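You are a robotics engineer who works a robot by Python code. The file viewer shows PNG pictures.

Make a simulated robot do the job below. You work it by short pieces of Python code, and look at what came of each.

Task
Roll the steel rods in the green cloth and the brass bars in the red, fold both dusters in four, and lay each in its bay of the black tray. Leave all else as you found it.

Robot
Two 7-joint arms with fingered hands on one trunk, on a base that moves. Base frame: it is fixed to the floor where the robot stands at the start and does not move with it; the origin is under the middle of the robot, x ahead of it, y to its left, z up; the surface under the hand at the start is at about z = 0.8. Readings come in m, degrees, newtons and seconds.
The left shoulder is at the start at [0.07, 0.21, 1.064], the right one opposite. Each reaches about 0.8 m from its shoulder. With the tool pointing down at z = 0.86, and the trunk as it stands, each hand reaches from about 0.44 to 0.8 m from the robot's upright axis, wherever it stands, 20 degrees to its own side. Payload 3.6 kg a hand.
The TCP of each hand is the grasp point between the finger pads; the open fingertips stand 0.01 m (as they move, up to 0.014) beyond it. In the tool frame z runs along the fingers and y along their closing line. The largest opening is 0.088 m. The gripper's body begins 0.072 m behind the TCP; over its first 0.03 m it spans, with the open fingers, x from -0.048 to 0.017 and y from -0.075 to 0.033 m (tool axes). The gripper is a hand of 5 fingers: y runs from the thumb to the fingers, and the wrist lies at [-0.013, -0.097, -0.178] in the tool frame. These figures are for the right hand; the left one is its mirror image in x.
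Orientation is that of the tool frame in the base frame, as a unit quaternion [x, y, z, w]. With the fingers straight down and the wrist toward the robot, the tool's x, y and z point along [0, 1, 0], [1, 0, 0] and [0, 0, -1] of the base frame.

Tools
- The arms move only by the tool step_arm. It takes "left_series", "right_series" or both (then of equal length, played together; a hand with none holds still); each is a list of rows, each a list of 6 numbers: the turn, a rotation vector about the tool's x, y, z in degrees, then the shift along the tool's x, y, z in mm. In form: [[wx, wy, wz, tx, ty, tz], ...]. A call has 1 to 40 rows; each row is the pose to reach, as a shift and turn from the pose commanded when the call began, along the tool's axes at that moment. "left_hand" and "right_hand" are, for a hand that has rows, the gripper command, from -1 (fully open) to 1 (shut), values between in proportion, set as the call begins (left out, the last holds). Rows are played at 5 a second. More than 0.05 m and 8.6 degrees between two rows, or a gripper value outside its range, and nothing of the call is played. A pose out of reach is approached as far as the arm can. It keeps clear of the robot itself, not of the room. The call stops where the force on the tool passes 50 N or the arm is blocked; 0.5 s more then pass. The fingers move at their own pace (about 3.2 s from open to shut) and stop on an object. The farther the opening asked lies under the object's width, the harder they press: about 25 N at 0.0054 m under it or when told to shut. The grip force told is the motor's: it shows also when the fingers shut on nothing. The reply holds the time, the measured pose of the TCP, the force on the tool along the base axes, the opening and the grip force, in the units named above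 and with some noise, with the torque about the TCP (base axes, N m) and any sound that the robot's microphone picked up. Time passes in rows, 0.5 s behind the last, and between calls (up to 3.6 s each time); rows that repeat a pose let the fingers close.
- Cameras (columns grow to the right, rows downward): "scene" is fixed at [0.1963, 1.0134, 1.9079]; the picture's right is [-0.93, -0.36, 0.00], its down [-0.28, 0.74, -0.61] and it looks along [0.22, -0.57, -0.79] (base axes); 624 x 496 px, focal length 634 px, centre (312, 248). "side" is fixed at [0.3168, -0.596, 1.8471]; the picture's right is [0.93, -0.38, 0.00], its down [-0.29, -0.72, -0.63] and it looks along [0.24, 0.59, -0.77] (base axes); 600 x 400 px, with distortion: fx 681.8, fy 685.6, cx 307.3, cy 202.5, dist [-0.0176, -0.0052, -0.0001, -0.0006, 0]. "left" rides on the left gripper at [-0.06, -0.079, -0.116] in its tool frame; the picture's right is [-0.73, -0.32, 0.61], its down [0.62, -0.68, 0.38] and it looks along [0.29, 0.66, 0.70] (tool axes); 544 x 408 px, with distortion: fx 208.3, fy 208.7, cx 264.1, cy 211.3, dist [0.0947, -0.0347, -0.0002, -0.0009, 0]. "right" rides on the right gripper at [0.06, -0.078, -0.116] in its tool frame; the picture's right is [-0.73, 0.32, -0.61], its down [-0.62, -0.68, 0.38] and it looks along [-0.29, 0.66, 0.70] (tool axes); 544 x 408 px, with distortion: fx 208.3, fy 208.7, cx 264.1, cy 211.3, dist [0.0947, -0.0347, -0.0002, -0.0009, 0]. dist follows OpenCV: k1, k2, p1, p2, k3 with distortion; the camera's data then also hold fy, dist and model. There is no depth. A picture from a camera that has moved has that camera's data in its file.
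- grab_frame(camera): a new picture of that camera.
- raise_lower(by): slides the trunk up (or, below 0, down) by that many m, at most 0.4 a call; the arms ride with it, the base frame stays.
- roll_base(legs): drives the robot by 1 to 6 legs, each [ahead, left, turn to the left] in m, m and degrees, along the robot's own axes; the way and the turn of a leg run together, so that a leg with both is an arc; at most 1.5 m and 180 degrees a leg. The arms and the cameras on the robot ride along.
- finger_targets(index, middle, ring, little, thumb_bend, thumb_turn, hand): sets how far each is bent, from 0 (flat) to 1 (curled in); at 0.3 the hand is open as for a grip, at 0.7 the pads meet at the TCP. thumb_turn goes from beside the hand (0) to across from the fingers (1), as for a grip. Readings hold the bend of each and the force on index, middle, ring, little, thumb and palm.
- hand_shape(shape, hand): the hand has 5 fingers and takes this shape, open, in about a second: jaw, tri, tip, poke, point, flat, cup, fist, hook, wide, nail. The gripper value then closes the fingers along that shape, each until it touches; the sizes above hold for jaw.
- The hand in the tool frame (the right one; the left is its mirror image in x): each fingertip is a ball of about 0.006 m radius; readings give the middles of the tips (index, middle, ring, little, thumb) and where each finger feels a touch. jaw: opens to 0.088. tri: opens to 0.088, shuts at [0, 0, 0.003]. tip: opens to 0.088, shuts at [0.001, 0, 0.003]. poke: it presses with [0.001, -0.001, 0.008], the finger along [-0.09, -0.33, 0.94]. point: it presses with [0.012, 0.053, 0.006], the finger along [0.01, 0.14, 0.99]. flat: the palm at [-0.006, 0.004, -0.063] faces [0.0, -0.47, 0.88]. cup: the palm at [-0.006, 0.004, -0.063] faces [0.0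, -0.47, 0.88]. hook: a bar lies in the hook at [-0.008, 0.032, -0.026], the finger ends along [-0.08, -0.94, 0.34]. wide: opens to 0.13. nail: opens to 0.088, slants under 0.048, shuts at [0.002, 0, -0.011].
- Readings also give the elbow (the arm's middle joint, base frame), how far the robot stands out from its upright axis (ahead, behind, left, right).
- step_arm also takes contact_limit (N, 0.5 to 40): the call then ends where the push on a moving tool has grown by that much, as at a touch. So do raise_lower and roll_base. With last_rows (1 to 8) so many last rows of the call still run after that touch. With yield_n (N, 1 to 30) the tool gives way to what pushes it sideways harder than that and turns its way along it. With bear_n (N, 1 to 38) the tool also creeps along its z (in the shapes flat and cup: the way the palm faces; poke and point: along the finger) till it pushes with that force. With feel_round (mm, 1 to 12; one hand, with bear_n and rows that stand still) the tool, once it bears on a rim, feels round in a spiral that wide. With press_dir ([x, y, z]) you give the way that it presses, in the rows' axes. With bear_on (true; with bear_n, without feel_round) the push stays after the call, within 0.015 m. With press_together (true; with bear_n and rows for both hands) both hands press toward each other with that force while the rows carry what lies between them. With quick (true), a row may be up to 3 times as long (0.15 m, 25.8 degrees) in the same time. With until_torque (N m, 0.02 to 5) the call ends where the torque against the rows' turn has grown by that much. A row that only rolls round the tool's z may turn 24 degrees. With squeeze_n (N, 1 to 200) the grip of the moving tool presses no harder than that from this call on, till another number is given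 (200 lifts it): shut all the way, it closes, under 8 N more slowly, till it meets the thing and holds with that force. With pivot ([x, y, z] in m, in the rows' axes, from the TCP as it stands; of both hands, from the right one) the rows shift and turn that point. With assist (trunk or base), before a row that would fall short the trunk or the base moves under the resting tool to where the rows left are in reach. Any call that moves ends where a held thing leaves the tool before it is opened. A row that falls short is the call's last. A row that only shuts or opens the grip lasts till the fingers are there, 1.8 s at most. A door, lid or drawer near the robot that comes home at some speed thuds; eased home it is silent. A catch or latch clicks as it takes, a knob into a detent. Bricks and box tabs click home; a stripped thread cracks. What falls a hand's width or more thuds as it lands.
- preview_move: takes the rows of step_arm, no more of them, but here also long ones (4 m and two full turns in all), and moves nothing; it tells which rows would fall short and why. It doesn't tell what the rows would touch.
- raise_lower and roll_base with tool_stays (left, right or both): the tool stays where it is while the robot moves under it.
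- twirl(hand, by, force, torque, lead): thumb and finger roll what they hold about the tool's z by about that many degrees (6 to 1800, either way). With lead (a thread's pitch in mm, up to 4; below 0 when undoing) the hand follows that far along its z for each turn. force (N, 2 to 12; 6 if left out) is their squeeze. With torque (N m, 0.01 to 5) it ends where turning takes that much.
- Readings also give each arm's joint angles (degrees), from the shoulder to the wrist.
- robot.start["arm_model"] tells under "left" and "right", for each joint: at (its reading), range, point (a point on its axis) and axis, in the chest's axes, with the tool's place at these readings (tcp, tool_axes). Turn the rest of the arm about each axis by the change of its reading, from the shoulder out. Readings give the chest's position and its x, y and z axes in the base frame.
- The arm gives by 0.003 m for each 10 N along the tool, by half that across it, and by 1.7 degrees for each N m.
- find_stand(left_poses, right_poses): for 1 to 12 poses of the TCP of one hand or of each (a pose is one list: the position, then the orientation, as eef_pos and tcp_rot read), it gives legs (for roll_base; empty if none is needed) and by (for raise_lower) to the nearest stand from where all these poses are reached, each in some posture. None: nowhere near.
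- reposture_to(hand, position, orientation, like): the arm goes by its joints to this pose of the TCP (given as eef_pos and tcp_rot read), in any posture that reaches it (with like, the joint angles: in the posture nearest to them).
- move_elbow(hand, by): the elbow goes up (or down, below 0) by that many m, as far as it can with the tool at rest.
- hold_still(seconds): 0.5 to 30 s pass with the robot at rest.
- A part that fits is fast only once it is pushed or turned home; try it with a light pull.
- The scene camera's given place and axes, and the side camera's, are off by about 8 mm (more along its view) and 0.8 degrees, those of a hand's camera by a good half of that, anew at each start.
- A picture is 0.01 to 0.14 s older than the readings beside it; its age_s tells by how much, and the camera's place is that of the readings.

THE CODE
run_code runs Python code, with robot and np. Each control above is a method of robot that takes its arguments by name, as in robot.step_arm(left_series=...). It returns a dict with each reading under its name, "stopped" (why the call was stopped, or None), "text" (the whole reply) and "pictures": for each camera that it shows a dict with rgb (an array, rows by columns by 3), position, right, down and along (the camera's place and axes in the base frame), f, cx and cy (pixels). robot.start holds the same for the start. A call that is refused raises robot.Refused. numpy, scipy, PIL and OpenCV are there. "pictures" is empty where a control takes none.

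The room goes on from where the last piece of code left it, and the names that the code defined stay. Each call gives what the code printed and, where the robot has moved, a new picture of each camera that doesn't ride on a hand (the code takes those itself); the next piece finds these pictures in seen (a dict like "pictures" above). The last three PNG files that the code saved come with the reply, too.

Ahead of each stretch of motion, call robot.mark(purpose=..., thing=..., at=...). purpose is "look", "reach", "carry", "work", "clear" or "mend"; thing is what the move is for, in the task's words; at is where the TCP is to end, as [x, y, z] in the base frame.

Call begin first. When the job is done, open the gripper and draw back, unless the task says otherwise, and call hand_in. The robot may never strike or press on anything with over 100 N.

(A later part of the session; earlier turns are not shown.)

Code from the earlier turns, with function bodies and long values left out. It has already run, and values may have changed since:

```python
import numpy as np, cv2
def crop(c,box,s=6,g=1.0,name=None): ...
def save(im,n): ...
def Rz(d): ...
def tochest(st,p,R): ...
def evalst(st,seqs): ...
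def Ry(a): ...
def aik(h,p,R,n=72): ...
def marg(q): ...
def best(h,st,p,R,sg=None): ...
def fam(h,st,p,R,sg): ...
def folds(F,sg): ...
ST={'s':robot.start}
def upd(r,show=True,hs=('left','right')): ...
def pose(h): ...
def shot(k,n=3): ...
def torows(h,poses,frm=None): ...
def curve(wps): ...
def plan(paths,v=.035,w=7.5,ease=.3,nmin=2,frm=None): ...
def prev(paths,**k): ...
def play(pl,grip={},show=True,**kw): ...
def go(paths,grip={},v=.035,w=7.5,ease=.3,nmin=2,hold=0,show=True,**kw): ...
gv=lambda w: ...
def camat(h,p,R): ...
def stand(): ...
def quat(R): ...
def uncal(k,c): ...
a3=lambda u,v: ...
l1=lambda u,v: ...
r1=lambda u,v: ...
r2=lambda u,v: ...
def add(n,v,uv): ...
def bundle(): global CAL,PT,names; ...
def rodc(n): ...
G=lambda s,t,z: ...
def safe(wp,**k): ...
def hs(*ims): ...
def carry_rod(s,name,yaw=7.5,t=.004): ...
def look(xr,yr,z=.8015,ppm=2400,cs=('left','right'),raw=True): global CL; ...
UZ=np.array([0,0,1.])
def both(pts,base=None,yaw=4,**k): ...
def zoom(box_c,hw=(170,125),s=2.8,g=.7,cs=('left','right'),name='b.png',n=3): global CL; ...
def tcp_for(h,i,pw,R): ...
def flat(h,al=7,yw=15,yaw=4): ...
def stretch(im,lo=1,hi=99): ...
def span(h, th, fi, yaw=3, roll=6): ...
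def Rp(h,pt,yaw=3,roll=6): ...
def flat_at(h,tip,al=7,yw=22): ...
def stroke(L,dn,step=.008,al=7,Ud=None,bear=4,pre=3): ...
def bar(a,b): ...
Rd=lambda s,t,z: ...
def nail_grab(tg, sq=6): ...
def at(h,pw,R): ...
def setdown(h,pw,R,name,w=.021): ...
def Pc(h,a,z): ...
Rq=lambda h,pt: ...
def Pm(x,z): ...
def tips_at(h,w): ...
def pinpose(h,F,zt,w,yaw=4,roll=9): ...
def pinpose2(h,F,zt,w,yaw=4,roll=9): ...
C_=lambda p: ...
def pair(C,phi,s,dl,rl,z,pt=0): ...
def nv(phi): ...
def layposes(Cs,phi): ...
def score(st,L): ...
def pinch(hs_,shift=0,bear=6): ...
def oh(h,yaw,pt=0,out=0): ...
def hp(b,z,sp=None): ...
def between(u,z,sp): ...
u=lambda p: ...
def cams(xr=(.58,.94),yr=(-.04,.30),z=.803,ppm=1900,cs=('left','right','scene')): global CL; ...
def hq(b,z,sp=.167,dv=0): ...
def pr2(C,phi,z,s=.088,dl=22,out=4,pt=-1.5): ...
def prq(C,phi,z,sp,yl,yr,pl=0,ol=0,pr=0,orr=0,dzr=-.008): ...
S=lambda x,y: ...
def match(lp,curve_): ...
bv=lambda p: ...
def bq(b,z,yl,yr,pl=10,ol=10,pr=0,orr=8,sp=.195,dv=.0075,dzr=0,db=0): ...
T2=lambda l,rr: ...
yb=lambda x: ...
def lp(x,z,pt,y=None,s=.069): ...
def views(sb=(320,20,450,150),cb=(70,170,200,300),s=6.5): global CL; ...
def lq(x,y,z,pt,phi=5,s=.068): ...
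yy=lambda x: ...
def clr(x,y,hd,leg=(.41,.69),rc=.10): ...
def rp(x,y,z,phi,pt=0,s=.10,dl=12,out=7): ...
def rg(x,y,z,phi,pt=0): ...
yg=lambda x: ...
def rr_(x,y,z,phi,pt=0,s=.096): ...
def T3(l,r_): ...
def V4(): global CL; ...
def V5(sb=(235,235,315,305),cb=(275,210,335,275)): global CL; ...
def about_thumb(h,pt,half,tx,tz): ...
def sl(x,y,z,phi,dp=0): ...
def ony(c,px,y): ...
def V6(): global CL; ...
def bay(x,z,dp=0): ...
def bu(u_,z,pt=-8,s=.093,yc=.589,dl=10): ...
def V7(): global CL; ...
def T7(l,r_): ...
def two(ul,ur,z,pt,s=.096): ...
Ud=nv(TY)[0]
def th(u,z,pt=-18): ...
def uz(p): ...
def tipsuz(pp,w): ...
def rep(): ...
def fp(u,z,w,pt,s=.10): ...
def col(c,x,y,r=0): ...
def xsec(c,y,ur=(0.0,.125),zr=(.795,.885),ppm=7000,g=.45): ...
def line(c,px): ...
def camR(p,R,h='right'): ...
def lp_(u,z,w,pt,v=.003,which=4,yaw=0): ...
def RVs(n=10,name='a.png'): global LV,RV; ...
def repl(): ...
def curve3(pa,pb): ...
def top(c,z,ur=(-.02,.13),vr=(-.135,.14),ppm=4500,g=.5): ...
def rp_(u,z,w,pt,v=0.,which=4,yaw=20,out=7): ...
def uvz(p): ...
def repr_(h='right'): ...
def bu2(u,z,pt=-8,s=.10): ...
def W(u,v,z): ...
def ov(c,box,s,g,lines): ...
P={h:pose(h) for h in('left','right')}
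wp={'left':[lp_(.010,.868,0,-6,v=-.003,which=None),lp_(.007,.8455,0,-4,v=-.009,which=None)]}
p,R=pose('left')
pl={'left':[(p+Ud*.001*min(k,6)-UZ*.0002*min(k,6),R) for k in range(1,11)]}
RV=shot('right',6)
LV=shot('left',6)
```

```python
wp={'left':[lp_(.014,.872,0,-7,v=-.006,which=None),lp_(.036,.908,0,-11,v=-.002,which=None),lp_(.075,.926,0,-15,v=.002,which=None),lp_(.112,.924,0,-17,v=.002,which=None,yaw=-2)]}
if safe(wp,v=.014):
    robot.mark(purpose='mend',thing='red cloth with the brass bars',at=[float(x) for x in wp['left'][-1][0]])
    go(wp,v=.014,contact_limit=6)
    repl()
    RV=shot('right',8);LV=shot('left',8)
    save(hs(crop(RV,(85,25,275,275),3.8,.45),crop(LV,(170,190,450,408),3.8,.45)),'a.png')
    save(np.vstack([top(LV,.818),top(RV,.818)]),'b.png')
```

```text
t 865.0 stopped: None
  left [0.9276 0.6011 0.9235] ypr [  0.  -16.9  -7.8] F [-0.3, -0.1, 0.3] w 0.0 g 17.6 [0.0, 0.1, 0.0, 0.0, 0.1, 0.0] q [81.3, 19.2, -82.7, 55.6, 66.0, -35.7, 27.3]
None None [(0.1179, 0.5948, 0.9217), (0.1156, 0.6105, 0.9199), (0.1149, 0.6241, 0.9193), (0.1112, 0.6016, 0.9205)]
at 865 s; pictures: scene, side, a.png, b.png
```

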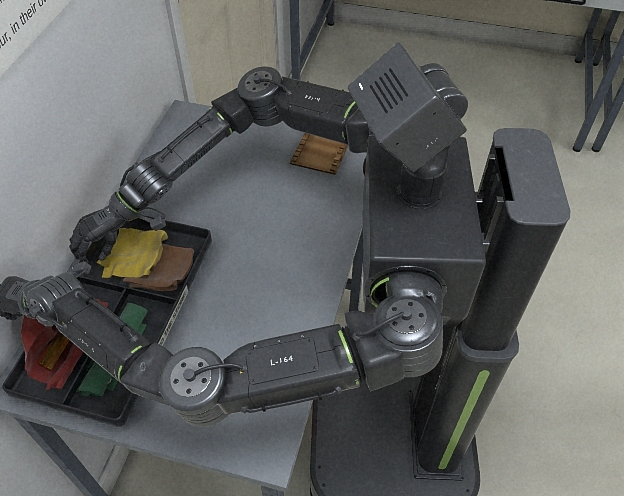

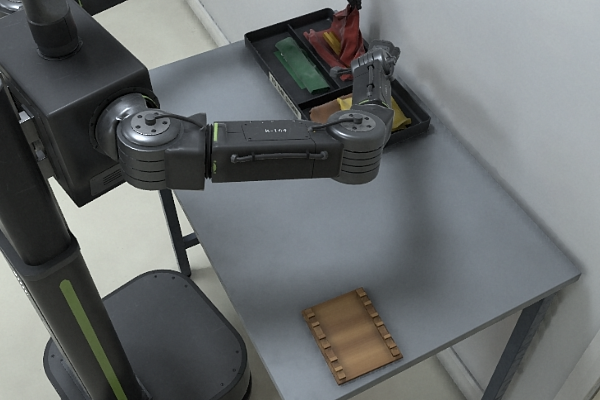

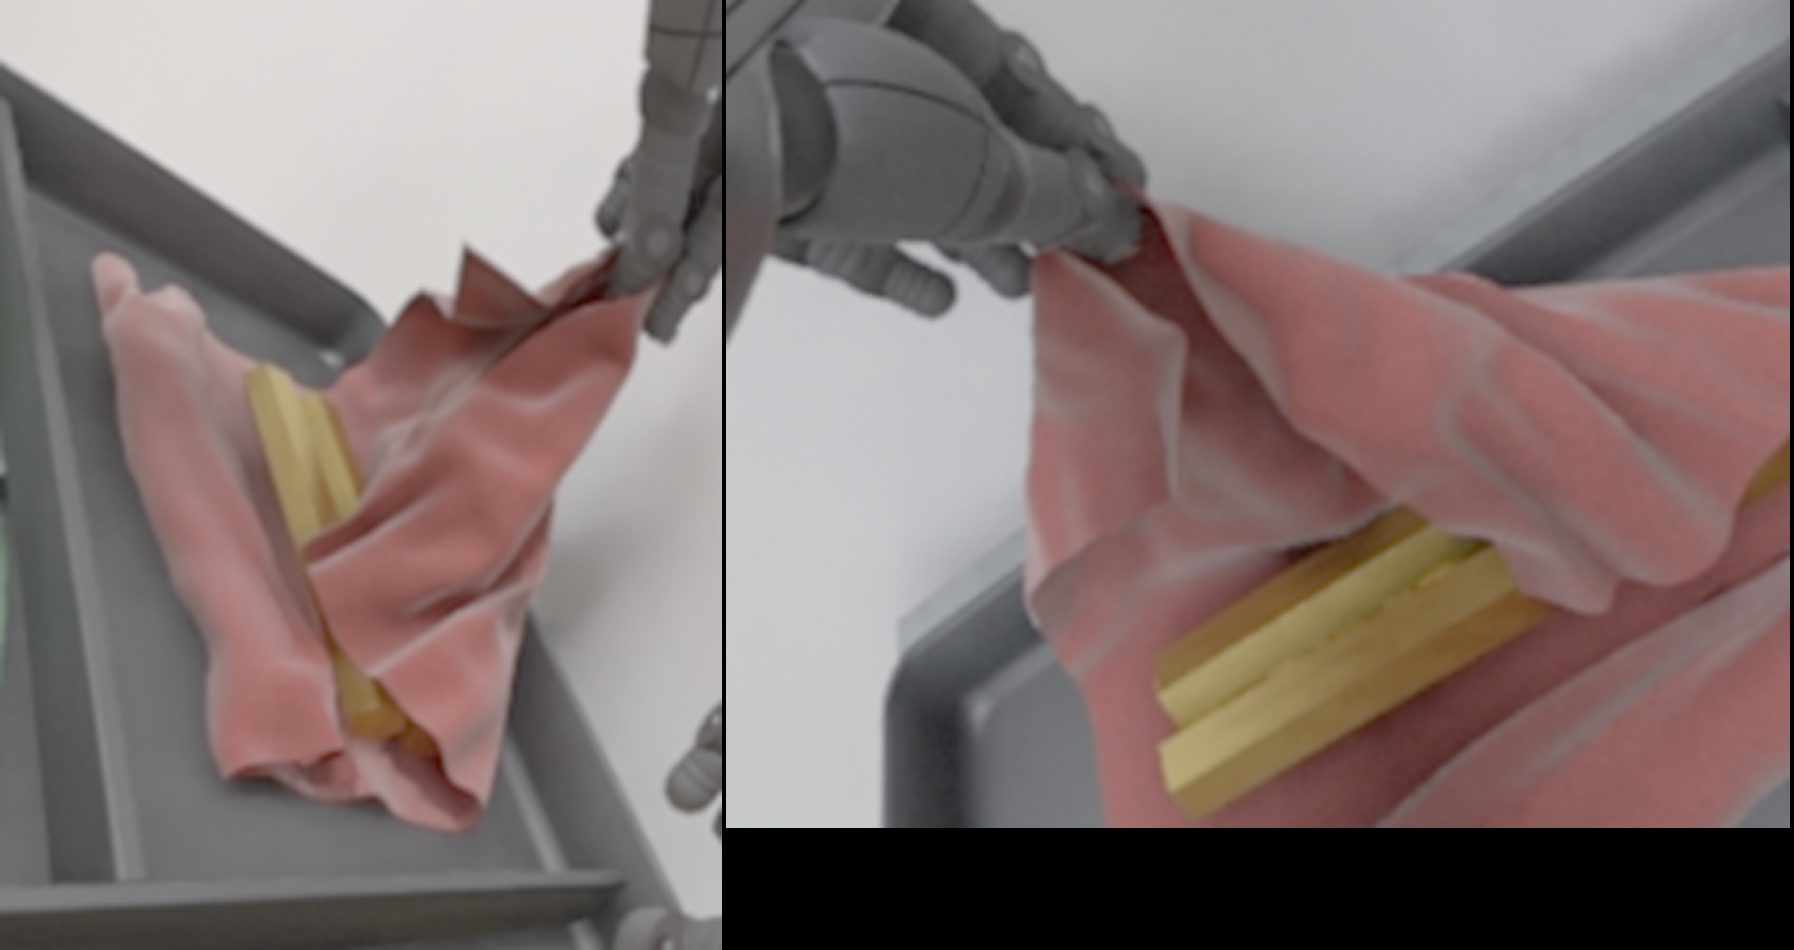

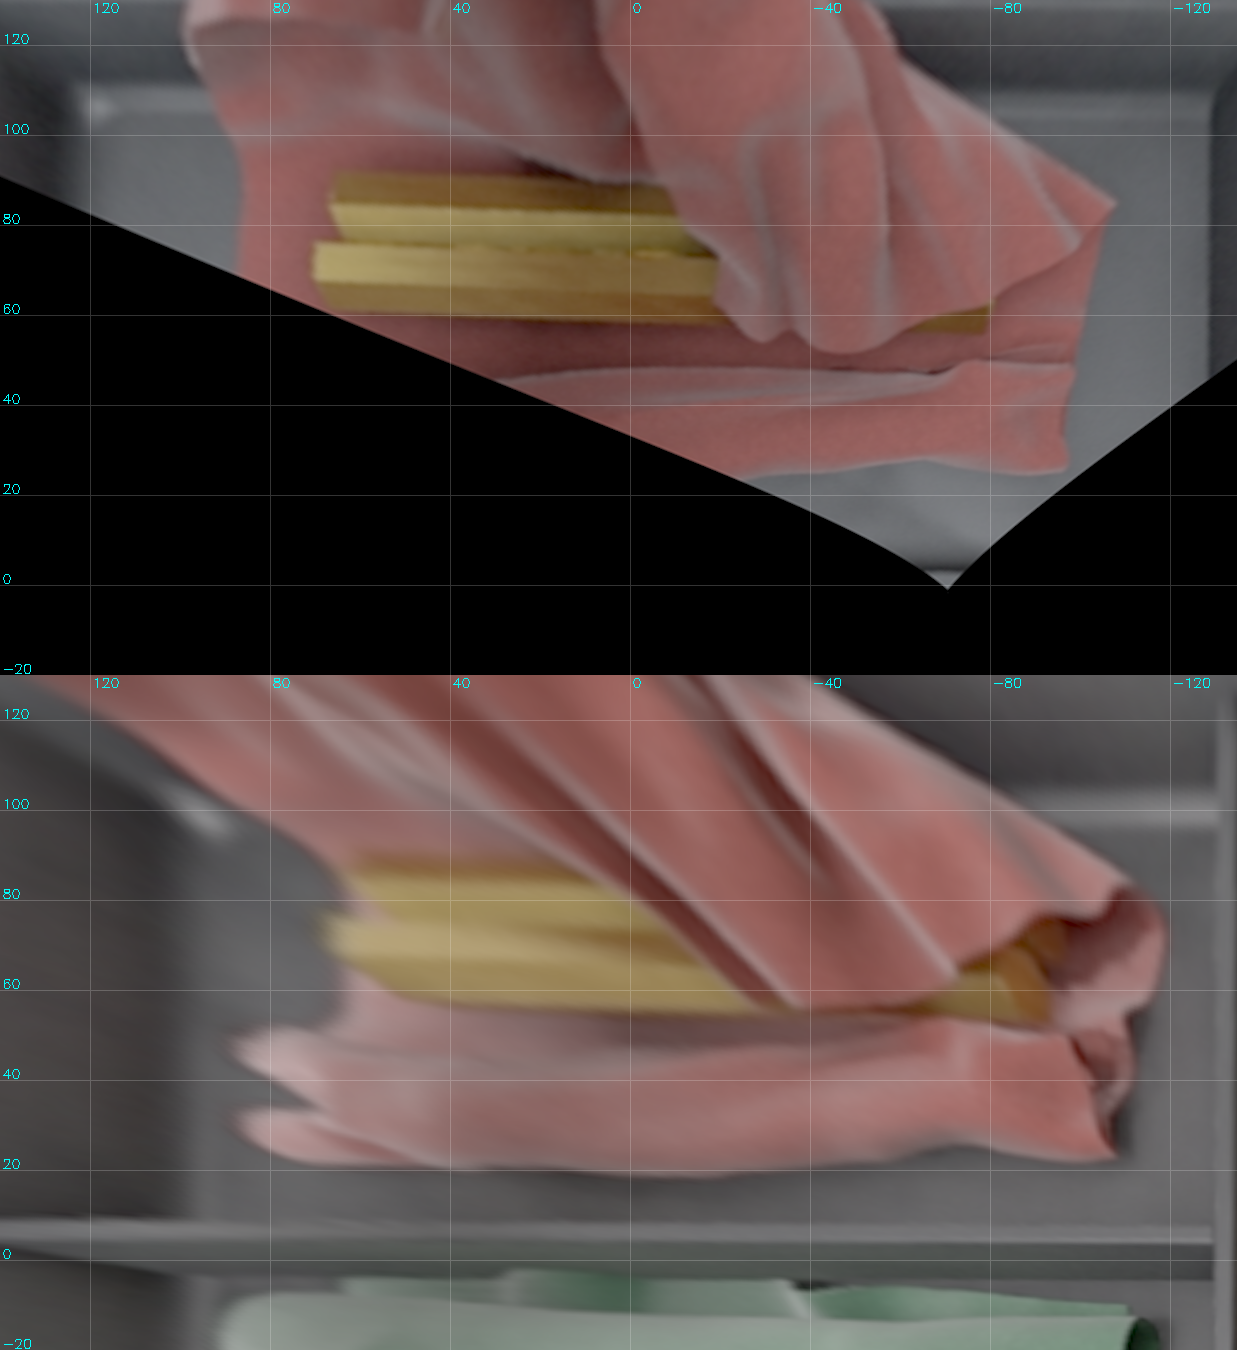

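```python
def lq(u,v,z,pt,yaw,out): return (W(u,v,z),oh('left',yaw,pt,out))
wp={'left':[lq(.126,.008,.928,-18,-10,15),lq(.139,.014,.929,-20,-18,24)]}
p,R=wp['left'][-1]
print('Lcam',uvz(p+R@[-.06,-.079,-.116]),'Lwrist',uvz(p+R@[.013,-.097,-.178]),'knuckle',p+R@[0,.035,-.06],'little',p+R@[.048,.025,-.04])
if safe(wp,v=.010):
    robot.mark(purpose='mend',thing='red cloth with the brass bars',at=[float(x) for x in wp['left'][-1][0]])
    go(wp,v=.008,w=5,contact_limit=4)
    repl()
    RV=shot('right',8);LV=shot('left',8);side=shot('side',6)
    save(hs(crop(RV,(85,25,275,275),3.8,.45),crop(LV,(200,190,500,408),3.6,.45)),'a.png')
    save(np.vstack([top(LV,.818),top(RV,.818)]),'b.png')
```

```text
Lcam (0.0259, 0.0393, 1.0283) Lwrist (0.0256, 0.1351, 1.0462) knuckle [0.9727 0.6384 0.9914] little [0.981  0.6723 0.9516]
PREVIEW 4 left hand would fall short: row 3, 4 (row 3: the arm is stretched; short by 0.005 m and 3.0 degrees; no clear posture reaches the last pose from here; it does with the base 0.1 m ahead and 0.0 to the left; it does with the tool turned by [14.0, -22.0, 15.0] degrees about the base axes; with assist the robot looks for a place from which the rows are in reach)
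left fingertips at the last pose, as now bent (base frame): [[0.955, 0.609, 0.929], [0.956, 0.623, 0.923], [0.958, 0.636, 0.919], [0.96, 0.652, 0.923], [0.95, 0.616, 0.925]]
at 865 s; pictures: scene, side
```

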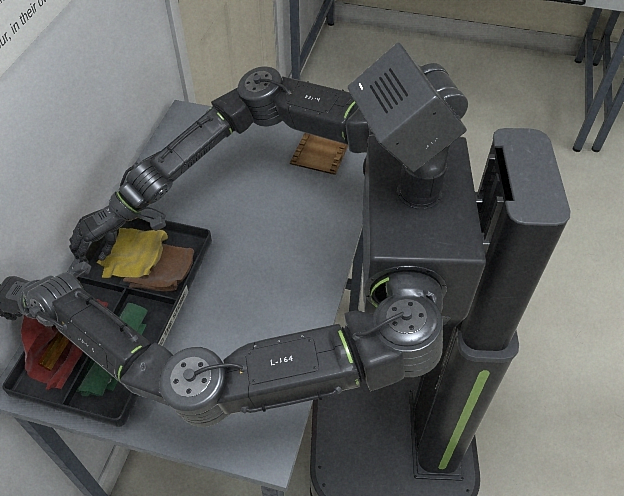

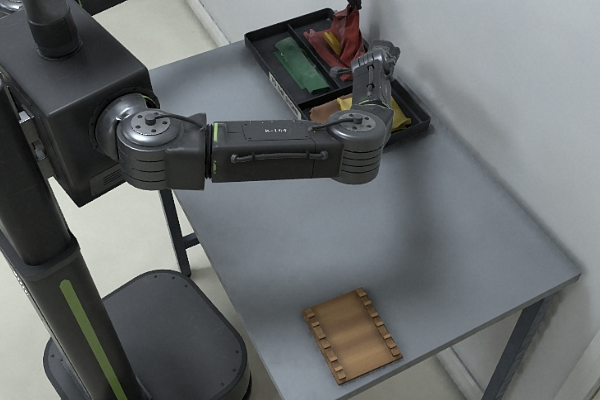

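```python
wp={'left':[lq(.126,.008,.928,-19,-6,14),lq(.137,.014,.930,-22,-10,22)]}
p,R=wp['left'][-1]
print('Lcam',uvz(p+R@[-.06,-.079,-.116]),'Lwrist',uvz(p+R@[.013,-.097,-.178]),'knuckle',p+R@[0,.035,-.06],'little',p+R@[.048,.025,-.04])
if safe(wp,v=.008,w=5):
    robot.mark(purpose='mend',thing='red cloth with the brass bars',at=[float(x) for x in wp['left'][-1][0]])
    go(wp,v=.008,w=5,contact_limit=4)
    repl()
    RV=shot('right',8);LV=shot('left',8);side=shot('side',6)
    save(hs(crop(RV,(85,25,275,275),3.8,.45),crop(LV,(200,190,500,408),3.6,.45)),'a.png')
    save(np.vstack([top(LV,.818),top(RV,.818)]),'b.png')
```

```text
Lcam (0.0175, 0.0193, 1.0248) Lwrist (0.0018, 0.1135, 1.0445) knuckle [0.9646 0.6392 0.9937] little [0.9691 0.6751 0.9551]
t 867.1 stopped: None
  left [0.9522 0.6164 0.929 ] ypr [ -1.4 -20.1 -23.3] F [-0.6, 0.0, -1.5] w 0.0 g 17.9 [0.1, 0.1, 0.0, 0.1, 0.0, 0.0] q [77.4, 8.8, -61.0, 25.3, 100.4, -38.3, -22.2]
None None [(0.1408, 0.6094, 0.9291), (0.1426, 0.6243, 0.9233), (0.1434, 0.6374, 0.9191), (0.1372, 0.6163, 0.9259)]
at 867 s; pictures: scene, side, a.png, b.png
```

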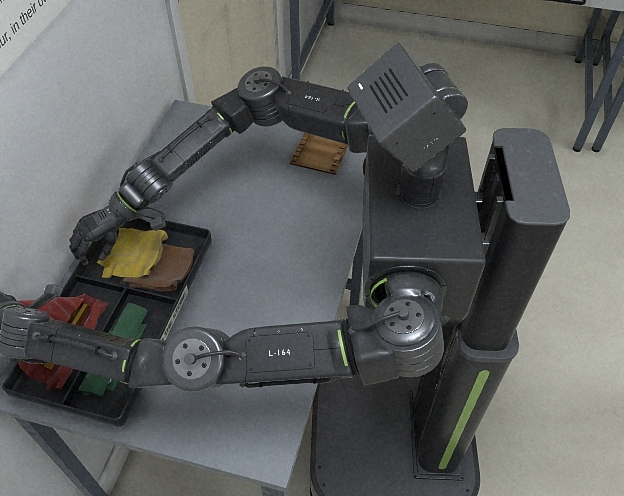

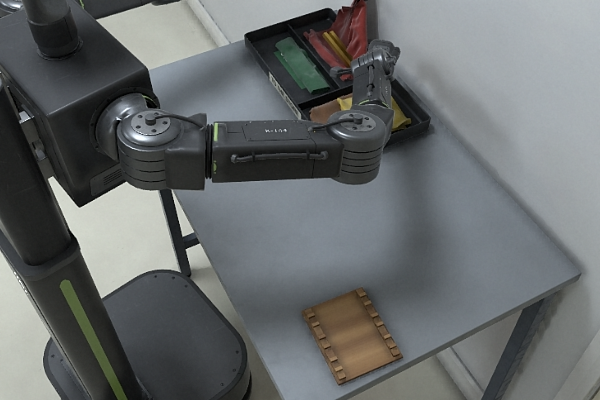

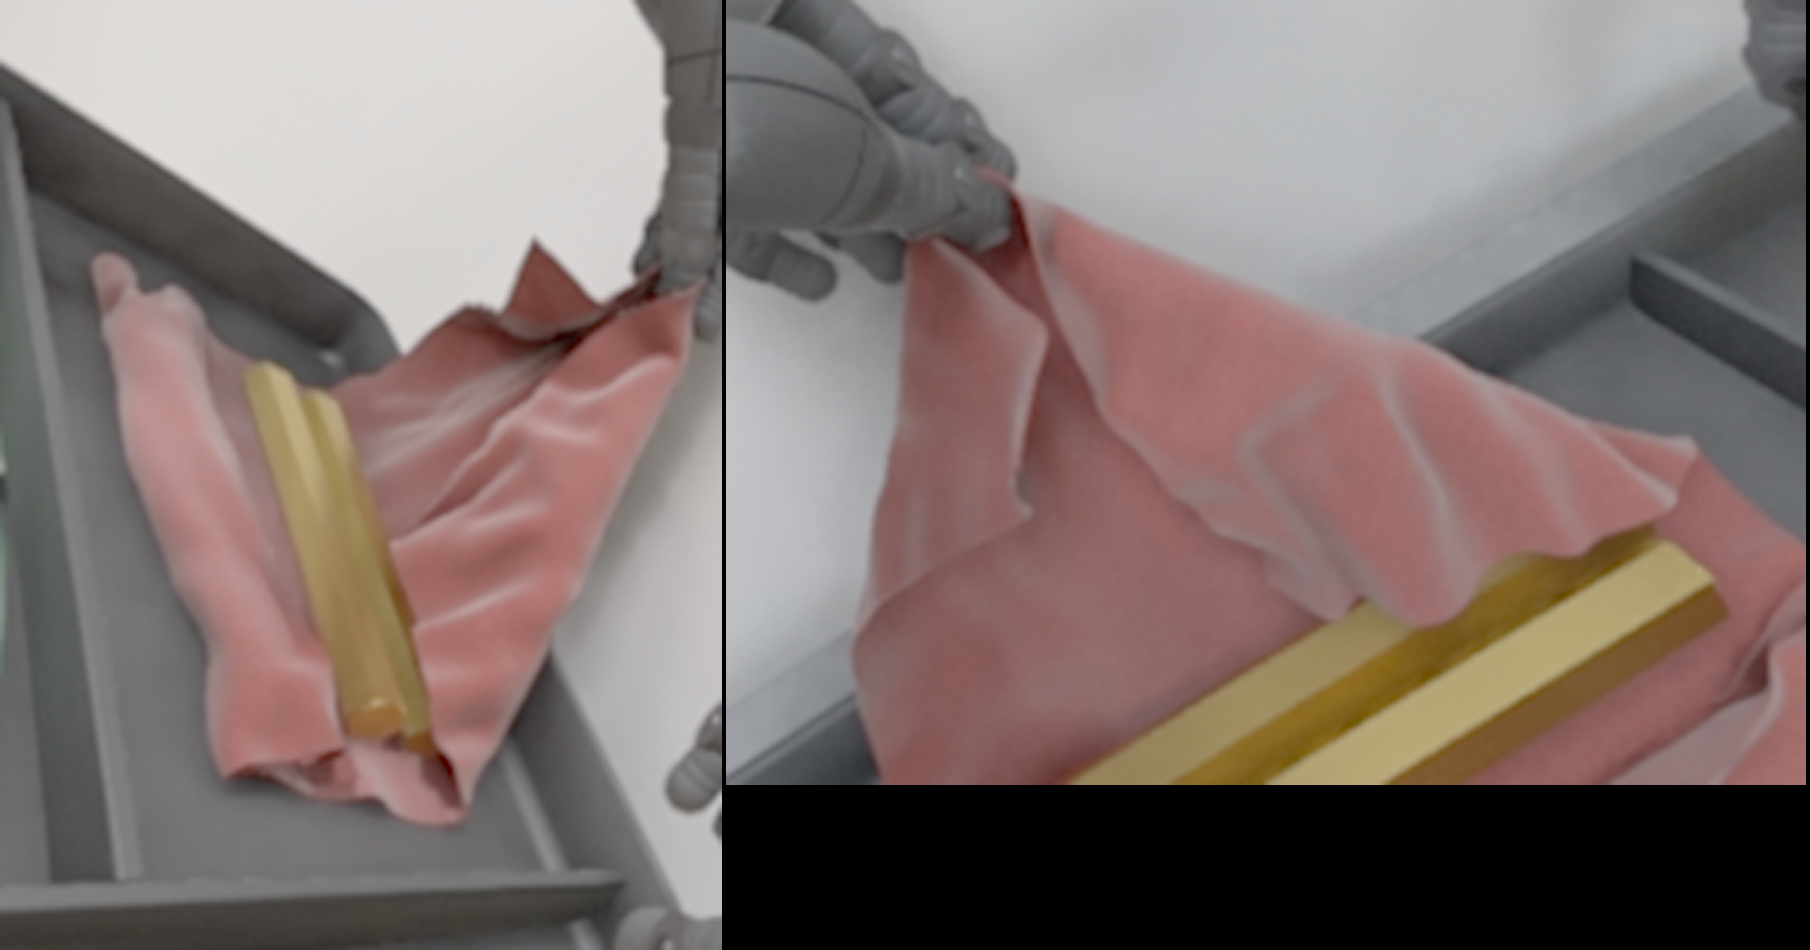

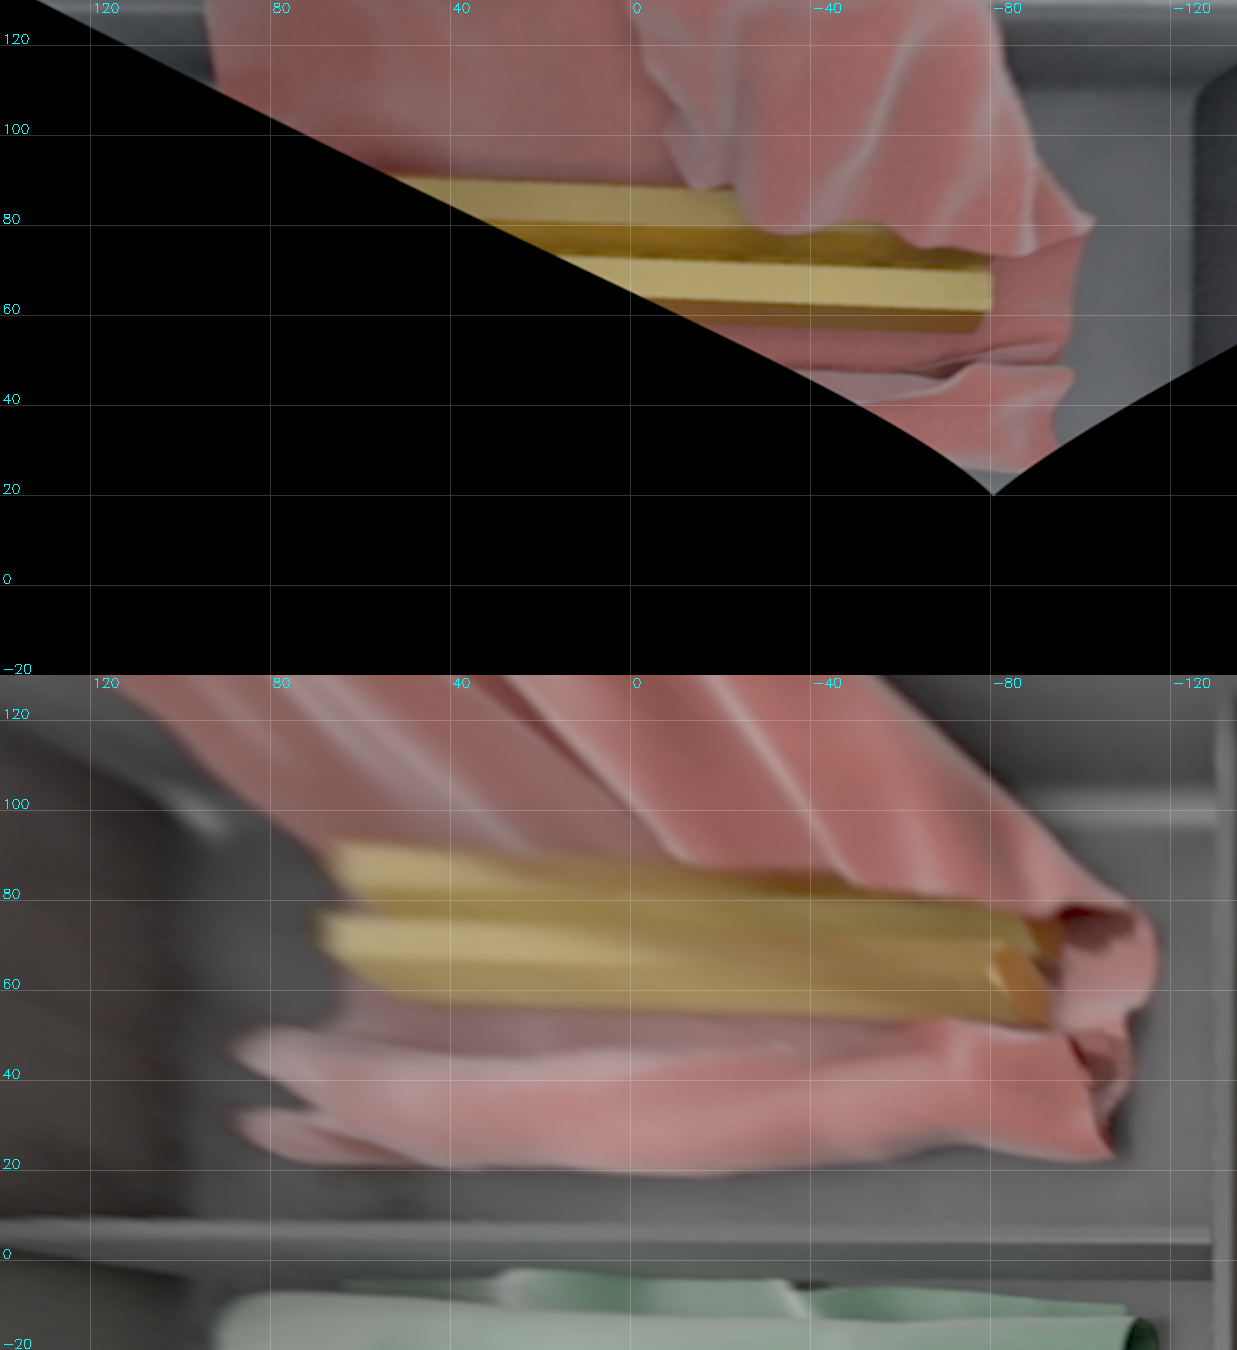

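```python
wp={'right':[rp_(.05,.868,0,-17,v=-.11,yaw=36,out=4,which=None),rp_(.037,.858,0,-12,v=-.045,yaw=18,which=None),rp_(.0355,.842,0,-9,v=-.008,yaw=10,which=None)]}
full={'right':wp['right']+[rp_(.0355,.822,0,-9,v=-.008,yaw=10,which=None),rp_(.045,.85,0,-14,v=-.008,yaw=12,which=None),rp_(.085,.84,0,-20,v=-.008,yaw=14,which=None)]}
for p,R in full['right'][-3:]:
    print('cam',uvz(p+R@[.06,-.078,-.116]),'wrist',uvz(p+R@[-.013,-.097,-.178]),'back',uvz(p+R@[0,.01,-.11]),'knuckle',uvz(p+R@[0,.035,-.07]))
p,R=pose('left');print('Lcam',uvz(p+R@[-.06,-.079,-.116]),'Lthumb',uvz(p+R@[0,-.035,-.05]),uvz(p+R@[0,-.044,-.1]))
if safe(full,v=.018):
    robot.mark(purpose='reach',thing='red cloth, inner flap',at=[float(x) for x in full['right'][3][0]])
    go(wp,grip={'right':gv(.024)},v=.018)
    repr_()
    RV=shot('right',8)
    save(crop(RV,(74,130,400,408),3.4,.45),'a.png')
    save(top(RV,.818,ur=(-.01,.11)),'b.png')
```

```text
cam (-0.0632, 0.0311, 0.9309) wrist (-0.0851, -0.0505, 0.9799) back (0.0293, -0.022, 0.9314) knuckle (0.0598, -0.0151, 0.8961)
cam (-0.0637, 0.0277, 0.9503) wrist (-0.0876, -0.0549, 0.9965) back (0.0298, -0.0232, 0.9583) knuckle (0.063, -0.0153, 0.9258)
cam (-0.0342, 0.0239, 0.929) wrist (-0.0609, -0.0599, 0.9715) back (0.0591, -0.0251, 0.946) knuckle (0.0953, -0.016, 0.9172)
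Lcam (0.0197, 0.0194, 1.0242) Lthumb (0.093, 0.04, 0.9601) (0.0712, 0.0624, 1.0002)
t 870.7 stopped: None
  right [0.8509 0.5851 0.8425] ypr [ 8.8 -8.7  7. ] F [-0.1, 0.6, 0.0] w 0.0241 g 0.0 [0.0, 0.1, 0.0, 0.1, 0.0, 0.0] q [72.8, 0.2, -83.3, 59.0, 28.8, -66.0, 79.9]
right None None [(0.0532, -0.0011, 0.8431), (0.0545, -0.0151, 0.8413), (0.0547, -0.0285, 0.8418), (0.0566, -0.0427, 0.851), (0.0169, -0.0077, 0.8374)]
at 871 s; pictures: scene, side, a.png, b.png
```

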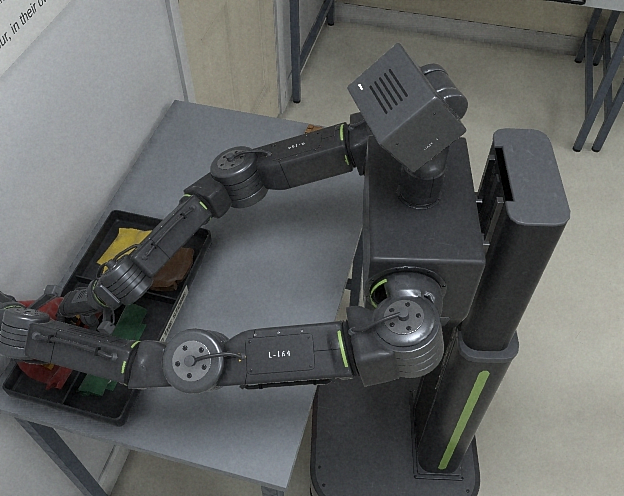

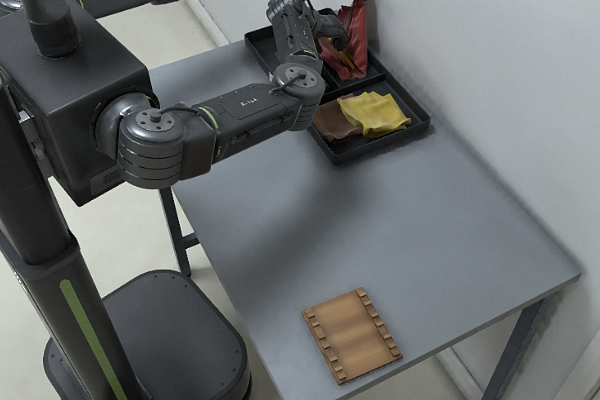

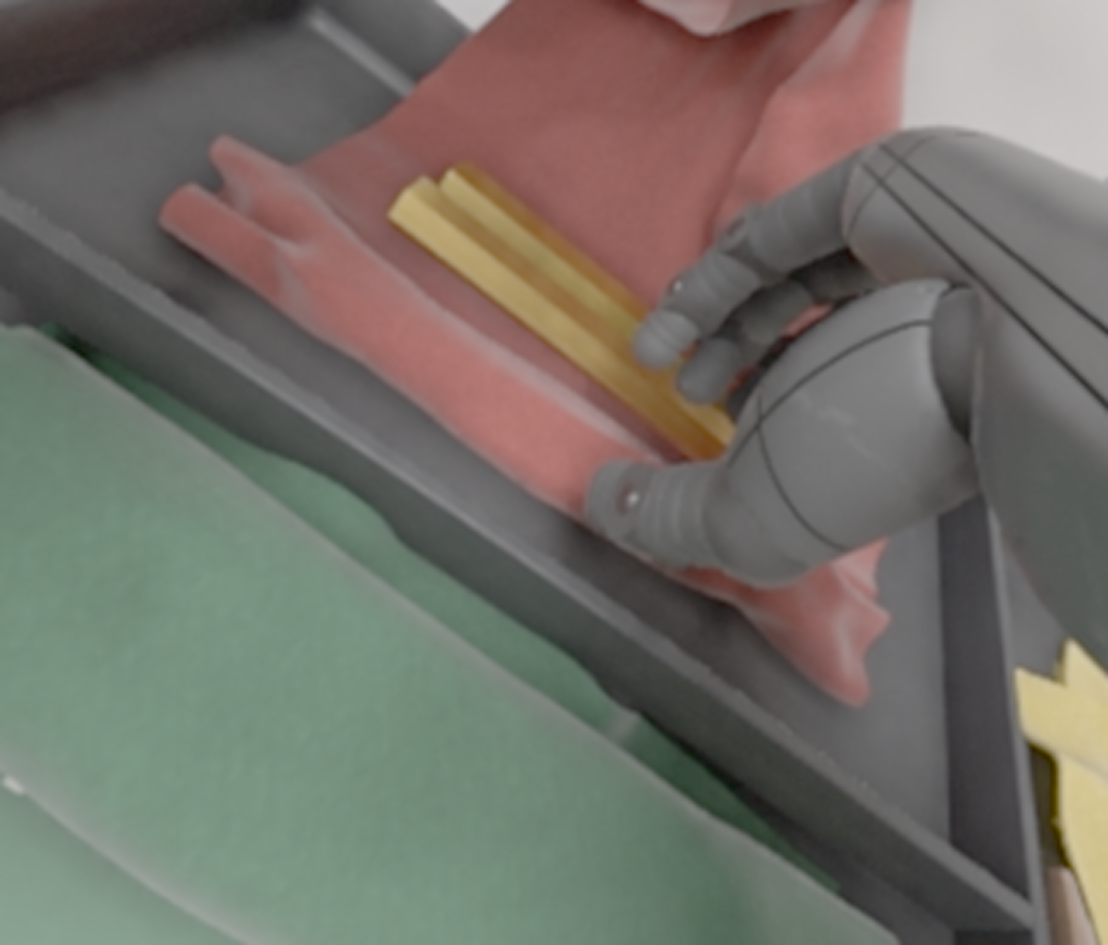

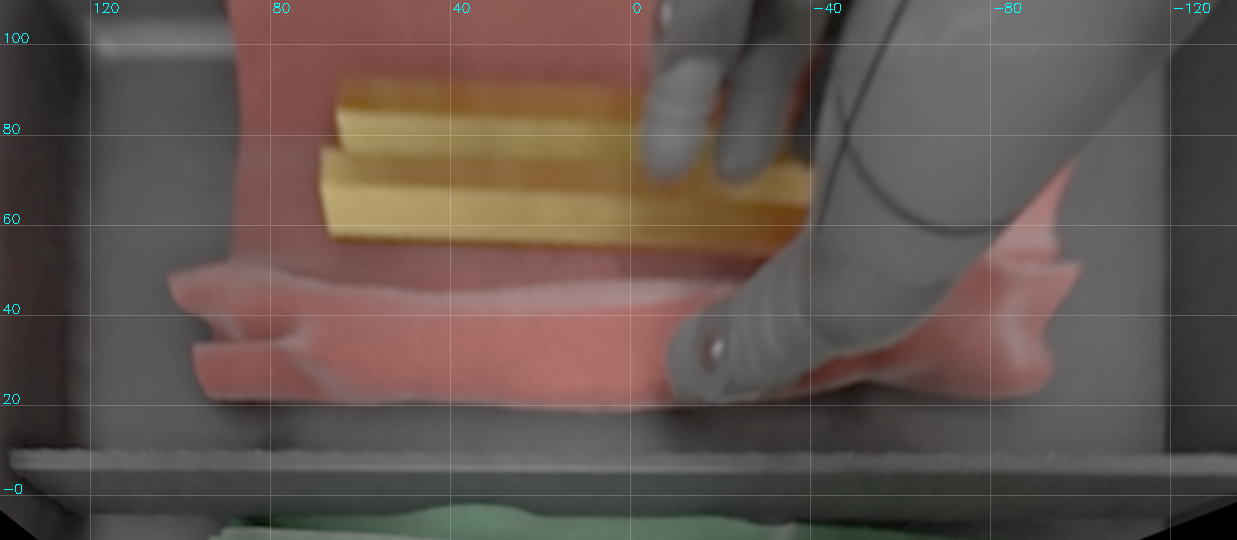

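```python
wp={'right':[rp_(.035,.8215,0,-7,v=-.008,yaw=10,which=None)]}
go(wp,v=.003,ease=0,contact_limit=3.5)
repr_()
RV=shot('right',6)
save(crop(RV,(130,150,380,390),3.8,.45),'a.png')
```

```text
t 872.9 stopped: None
  right [0.8513 0.5836 0.8218] ypr [ 9.2 -7.   7. ] F [0.1, -0.3, 1.1] w 0.0241 g 0.1 [0.0, 0.1, 0.0, 0.1, 0.5, 0.0] q [72.2, -0.5, -85.0, 55.9, 30.8, -63.2, 79.6]
right None [None, None, None, None, [0.0004, -0.0307, -0.0077]] [(0.0534, -0.0025, 0.8218), (0.0548, -0.0165, 0.82), (0.055, -0.0299, 0.8205), (0.0573, -0.0441, 0.8297), (0.0171, -0.0094, 0.8173)]
at 873 s; pictures: scene, side, a.png
```

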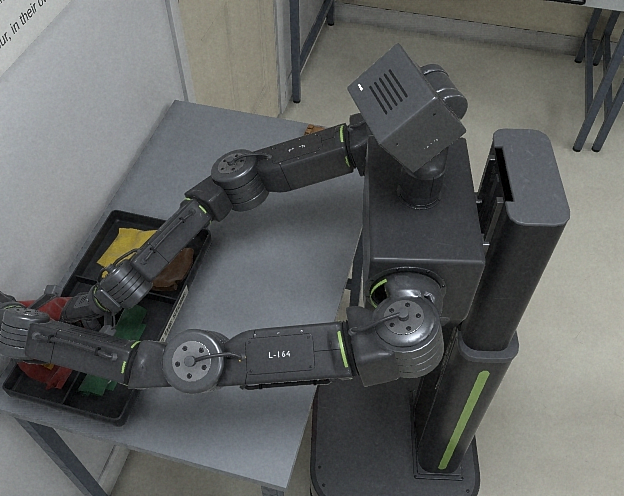

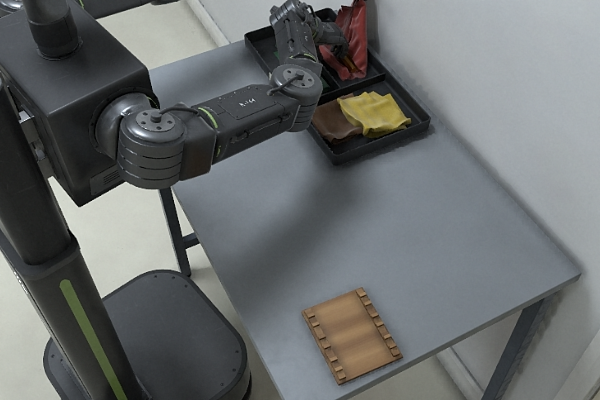

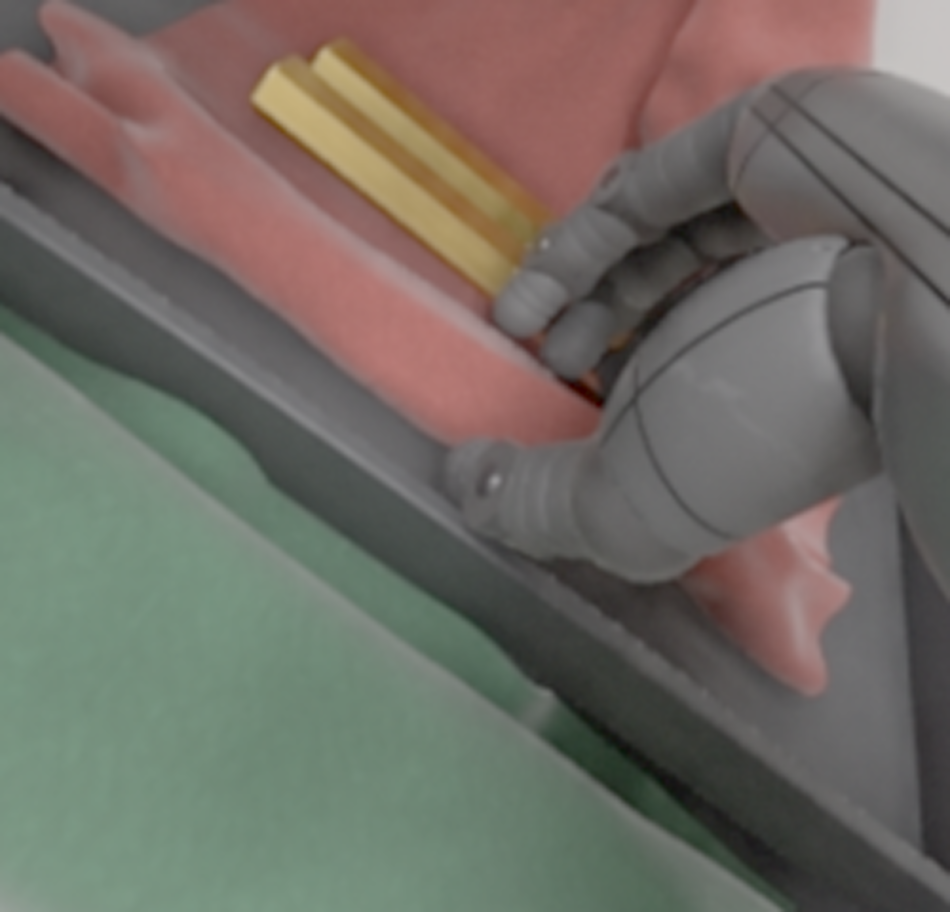

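```python
p,R=pose('right')
pl={'right':[(p+UZ*.0002*k,R) for k in range(1,8)]}
play(pl,{'right':1},squeeze_n=5)
repr_()
RV=shot('right',6)
save(crop(RV,(130,150,380,390),3.8,.45),'a.png')
```

```text
t 875.8 stopped: None
  right [0.8514 0.5836 0.826 ] ypr [ 9.2 -7.1  7.1] F [-0.5, -0.8, 6.4] w 0.0 g 5.5 [0.2, 0.5, 0.2, 0.1, 0.7, 0.0] q [72.5, -0.5, -84.8, 56.0, 31.1, -63.3, 79.3]
right None [None, [-0.0093, -0.0005, 0.0067], None, None, [0.0005, -0.0081, 0.0075]] [(0.0379, -0.0029, 0.8238), (0.041, -0.0171, 0.8214), (0.038, -0.0313, 0.8224), (0.0371, -0.0454, 0.8313), (0.0237, -0.0081, 0.8219)]
at 876 s; pictures: scene, side, a.png
```

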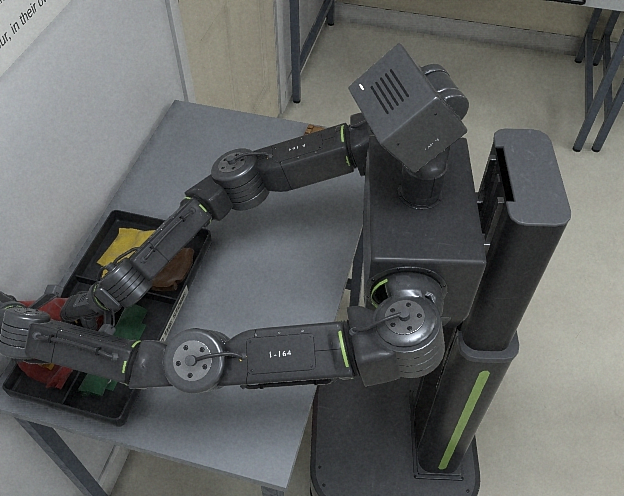

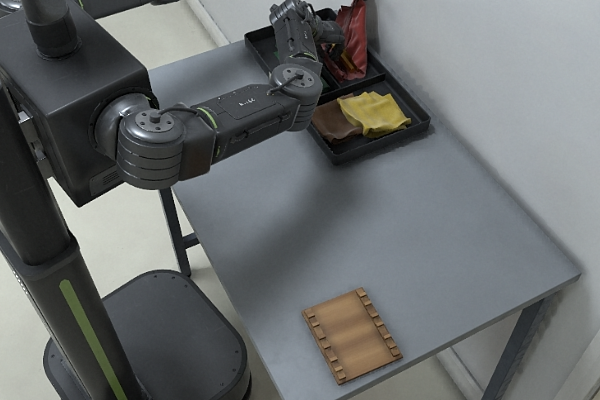

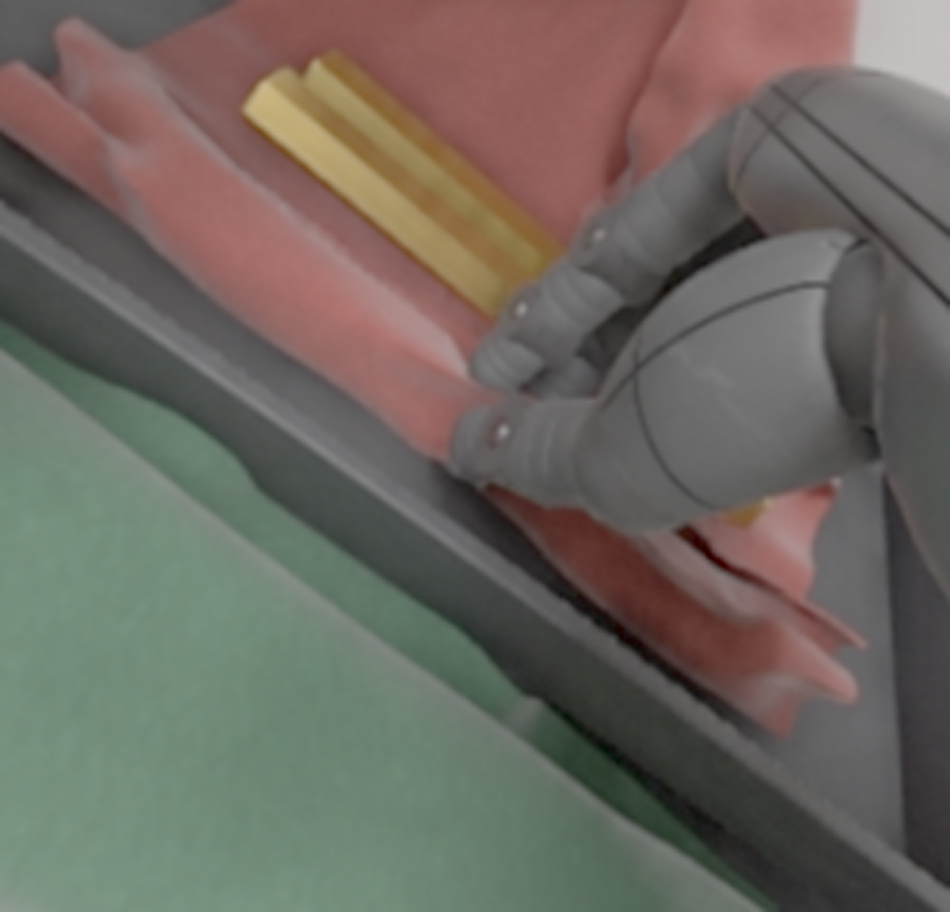

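```python
p,R=pose('right')
pl={'right':[(p+UZ*.0006*min(k,6)-Ud*.0004*min(k,6),R) for k in range(1,10)]}
play(pl,{'right':1},squeeze_n=18)
repr_()
RV=shot('right',6)
save(crop(RV,(130,150,380,390),3.8,.45),'a.png')
```

```text
t 877.7 stopped: None
  right [0.8492 0.5834 0.8273] ypr [ 9.2 -7.2  7. ] F [1.5, -0.8, 2.0] w 0.0 g 4.9 [0.0, 0.3, 0.0, 0.0, 0.1, 0.1] q [72.5, -0.1, -84.8, 57.3, 30.8, -64.2, 79.7]
right [1.38, -0.66, 1.77] [None, [-0.009, -0.0004, 0.0074], None, None, None] [(0.0356, -0.0029, 0.8251), (0.0388, -0.0171, 0.8227), (0.0353, -0.0316, 0.8231), (0.0348, -0.0453, 0.8327), (0.023, -0.0086, 0.8219)]
at 878 s; pictures: scene, side, a.png
```

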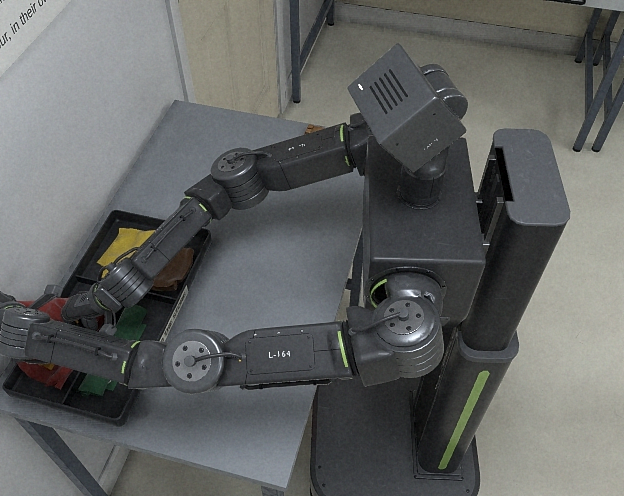

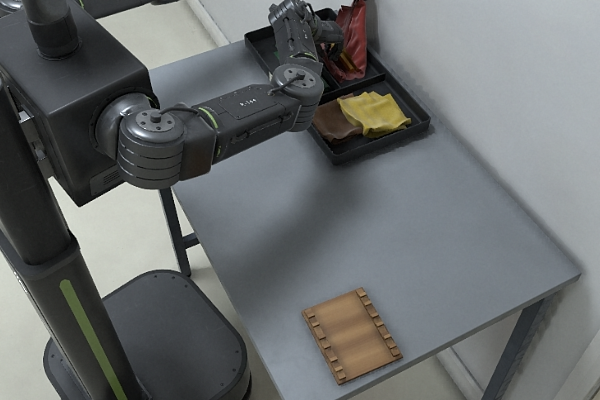

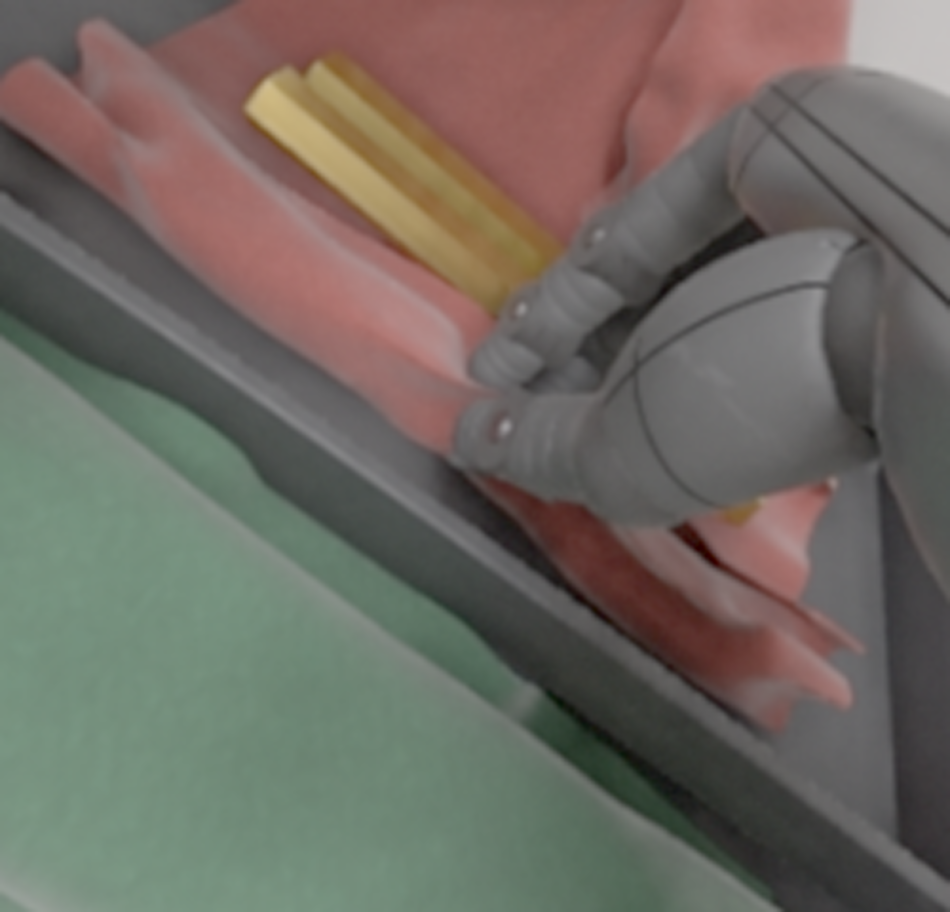

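```python
p,R=pose('right')
pl={'right':[(p+UZ*.0008*min(k,3),R) for k in range(1,9)]}
play(pl,{'right':1},squeeze_n=18)
repr_()
print(ST['s']['right_bend'],ST['s']['right_fingertips'])
RV=shot('right',6)
save(crop(RV,(130,150,380,390),3.8,.45),'a.png')
```

```text
t 879.9 stopped: None
  right [0.8494 0.5834 0.8297] ypr [ 9.2 -7.2  7. ] F [0.1, -1.5, 2.3] w 0.0 g 17.9 [0.0, 0.1, 0.0, 0.0, 0.0, 0.0] q [72.7, -0.1, -84.6, 57.4, 30.9, -64.4, 79.6]
right [0.29, -1.19, 1.47] None [(0.0336, -0.0028, 0.8274), (0.038, -0.0176, 0.8242), (0.0341, -0.0316, 0.8265), (0.035, -0.0454, 0.8351), (0.0302, -0.0109, 0.8264)]
[0.71, 0.7, 0.72, 0.72, 0.71, 1.0] [[0.0056, 0.0002, 0.003], [-0.0098, 0.0031, 0.0048], [-0.023, -0.0014, 0.0002], [-0.0357, -0.0003, -0.0099], [-0.0023, -0.0039, 0.0026]]
at 880 s; pictures: scene, side, a.png
```

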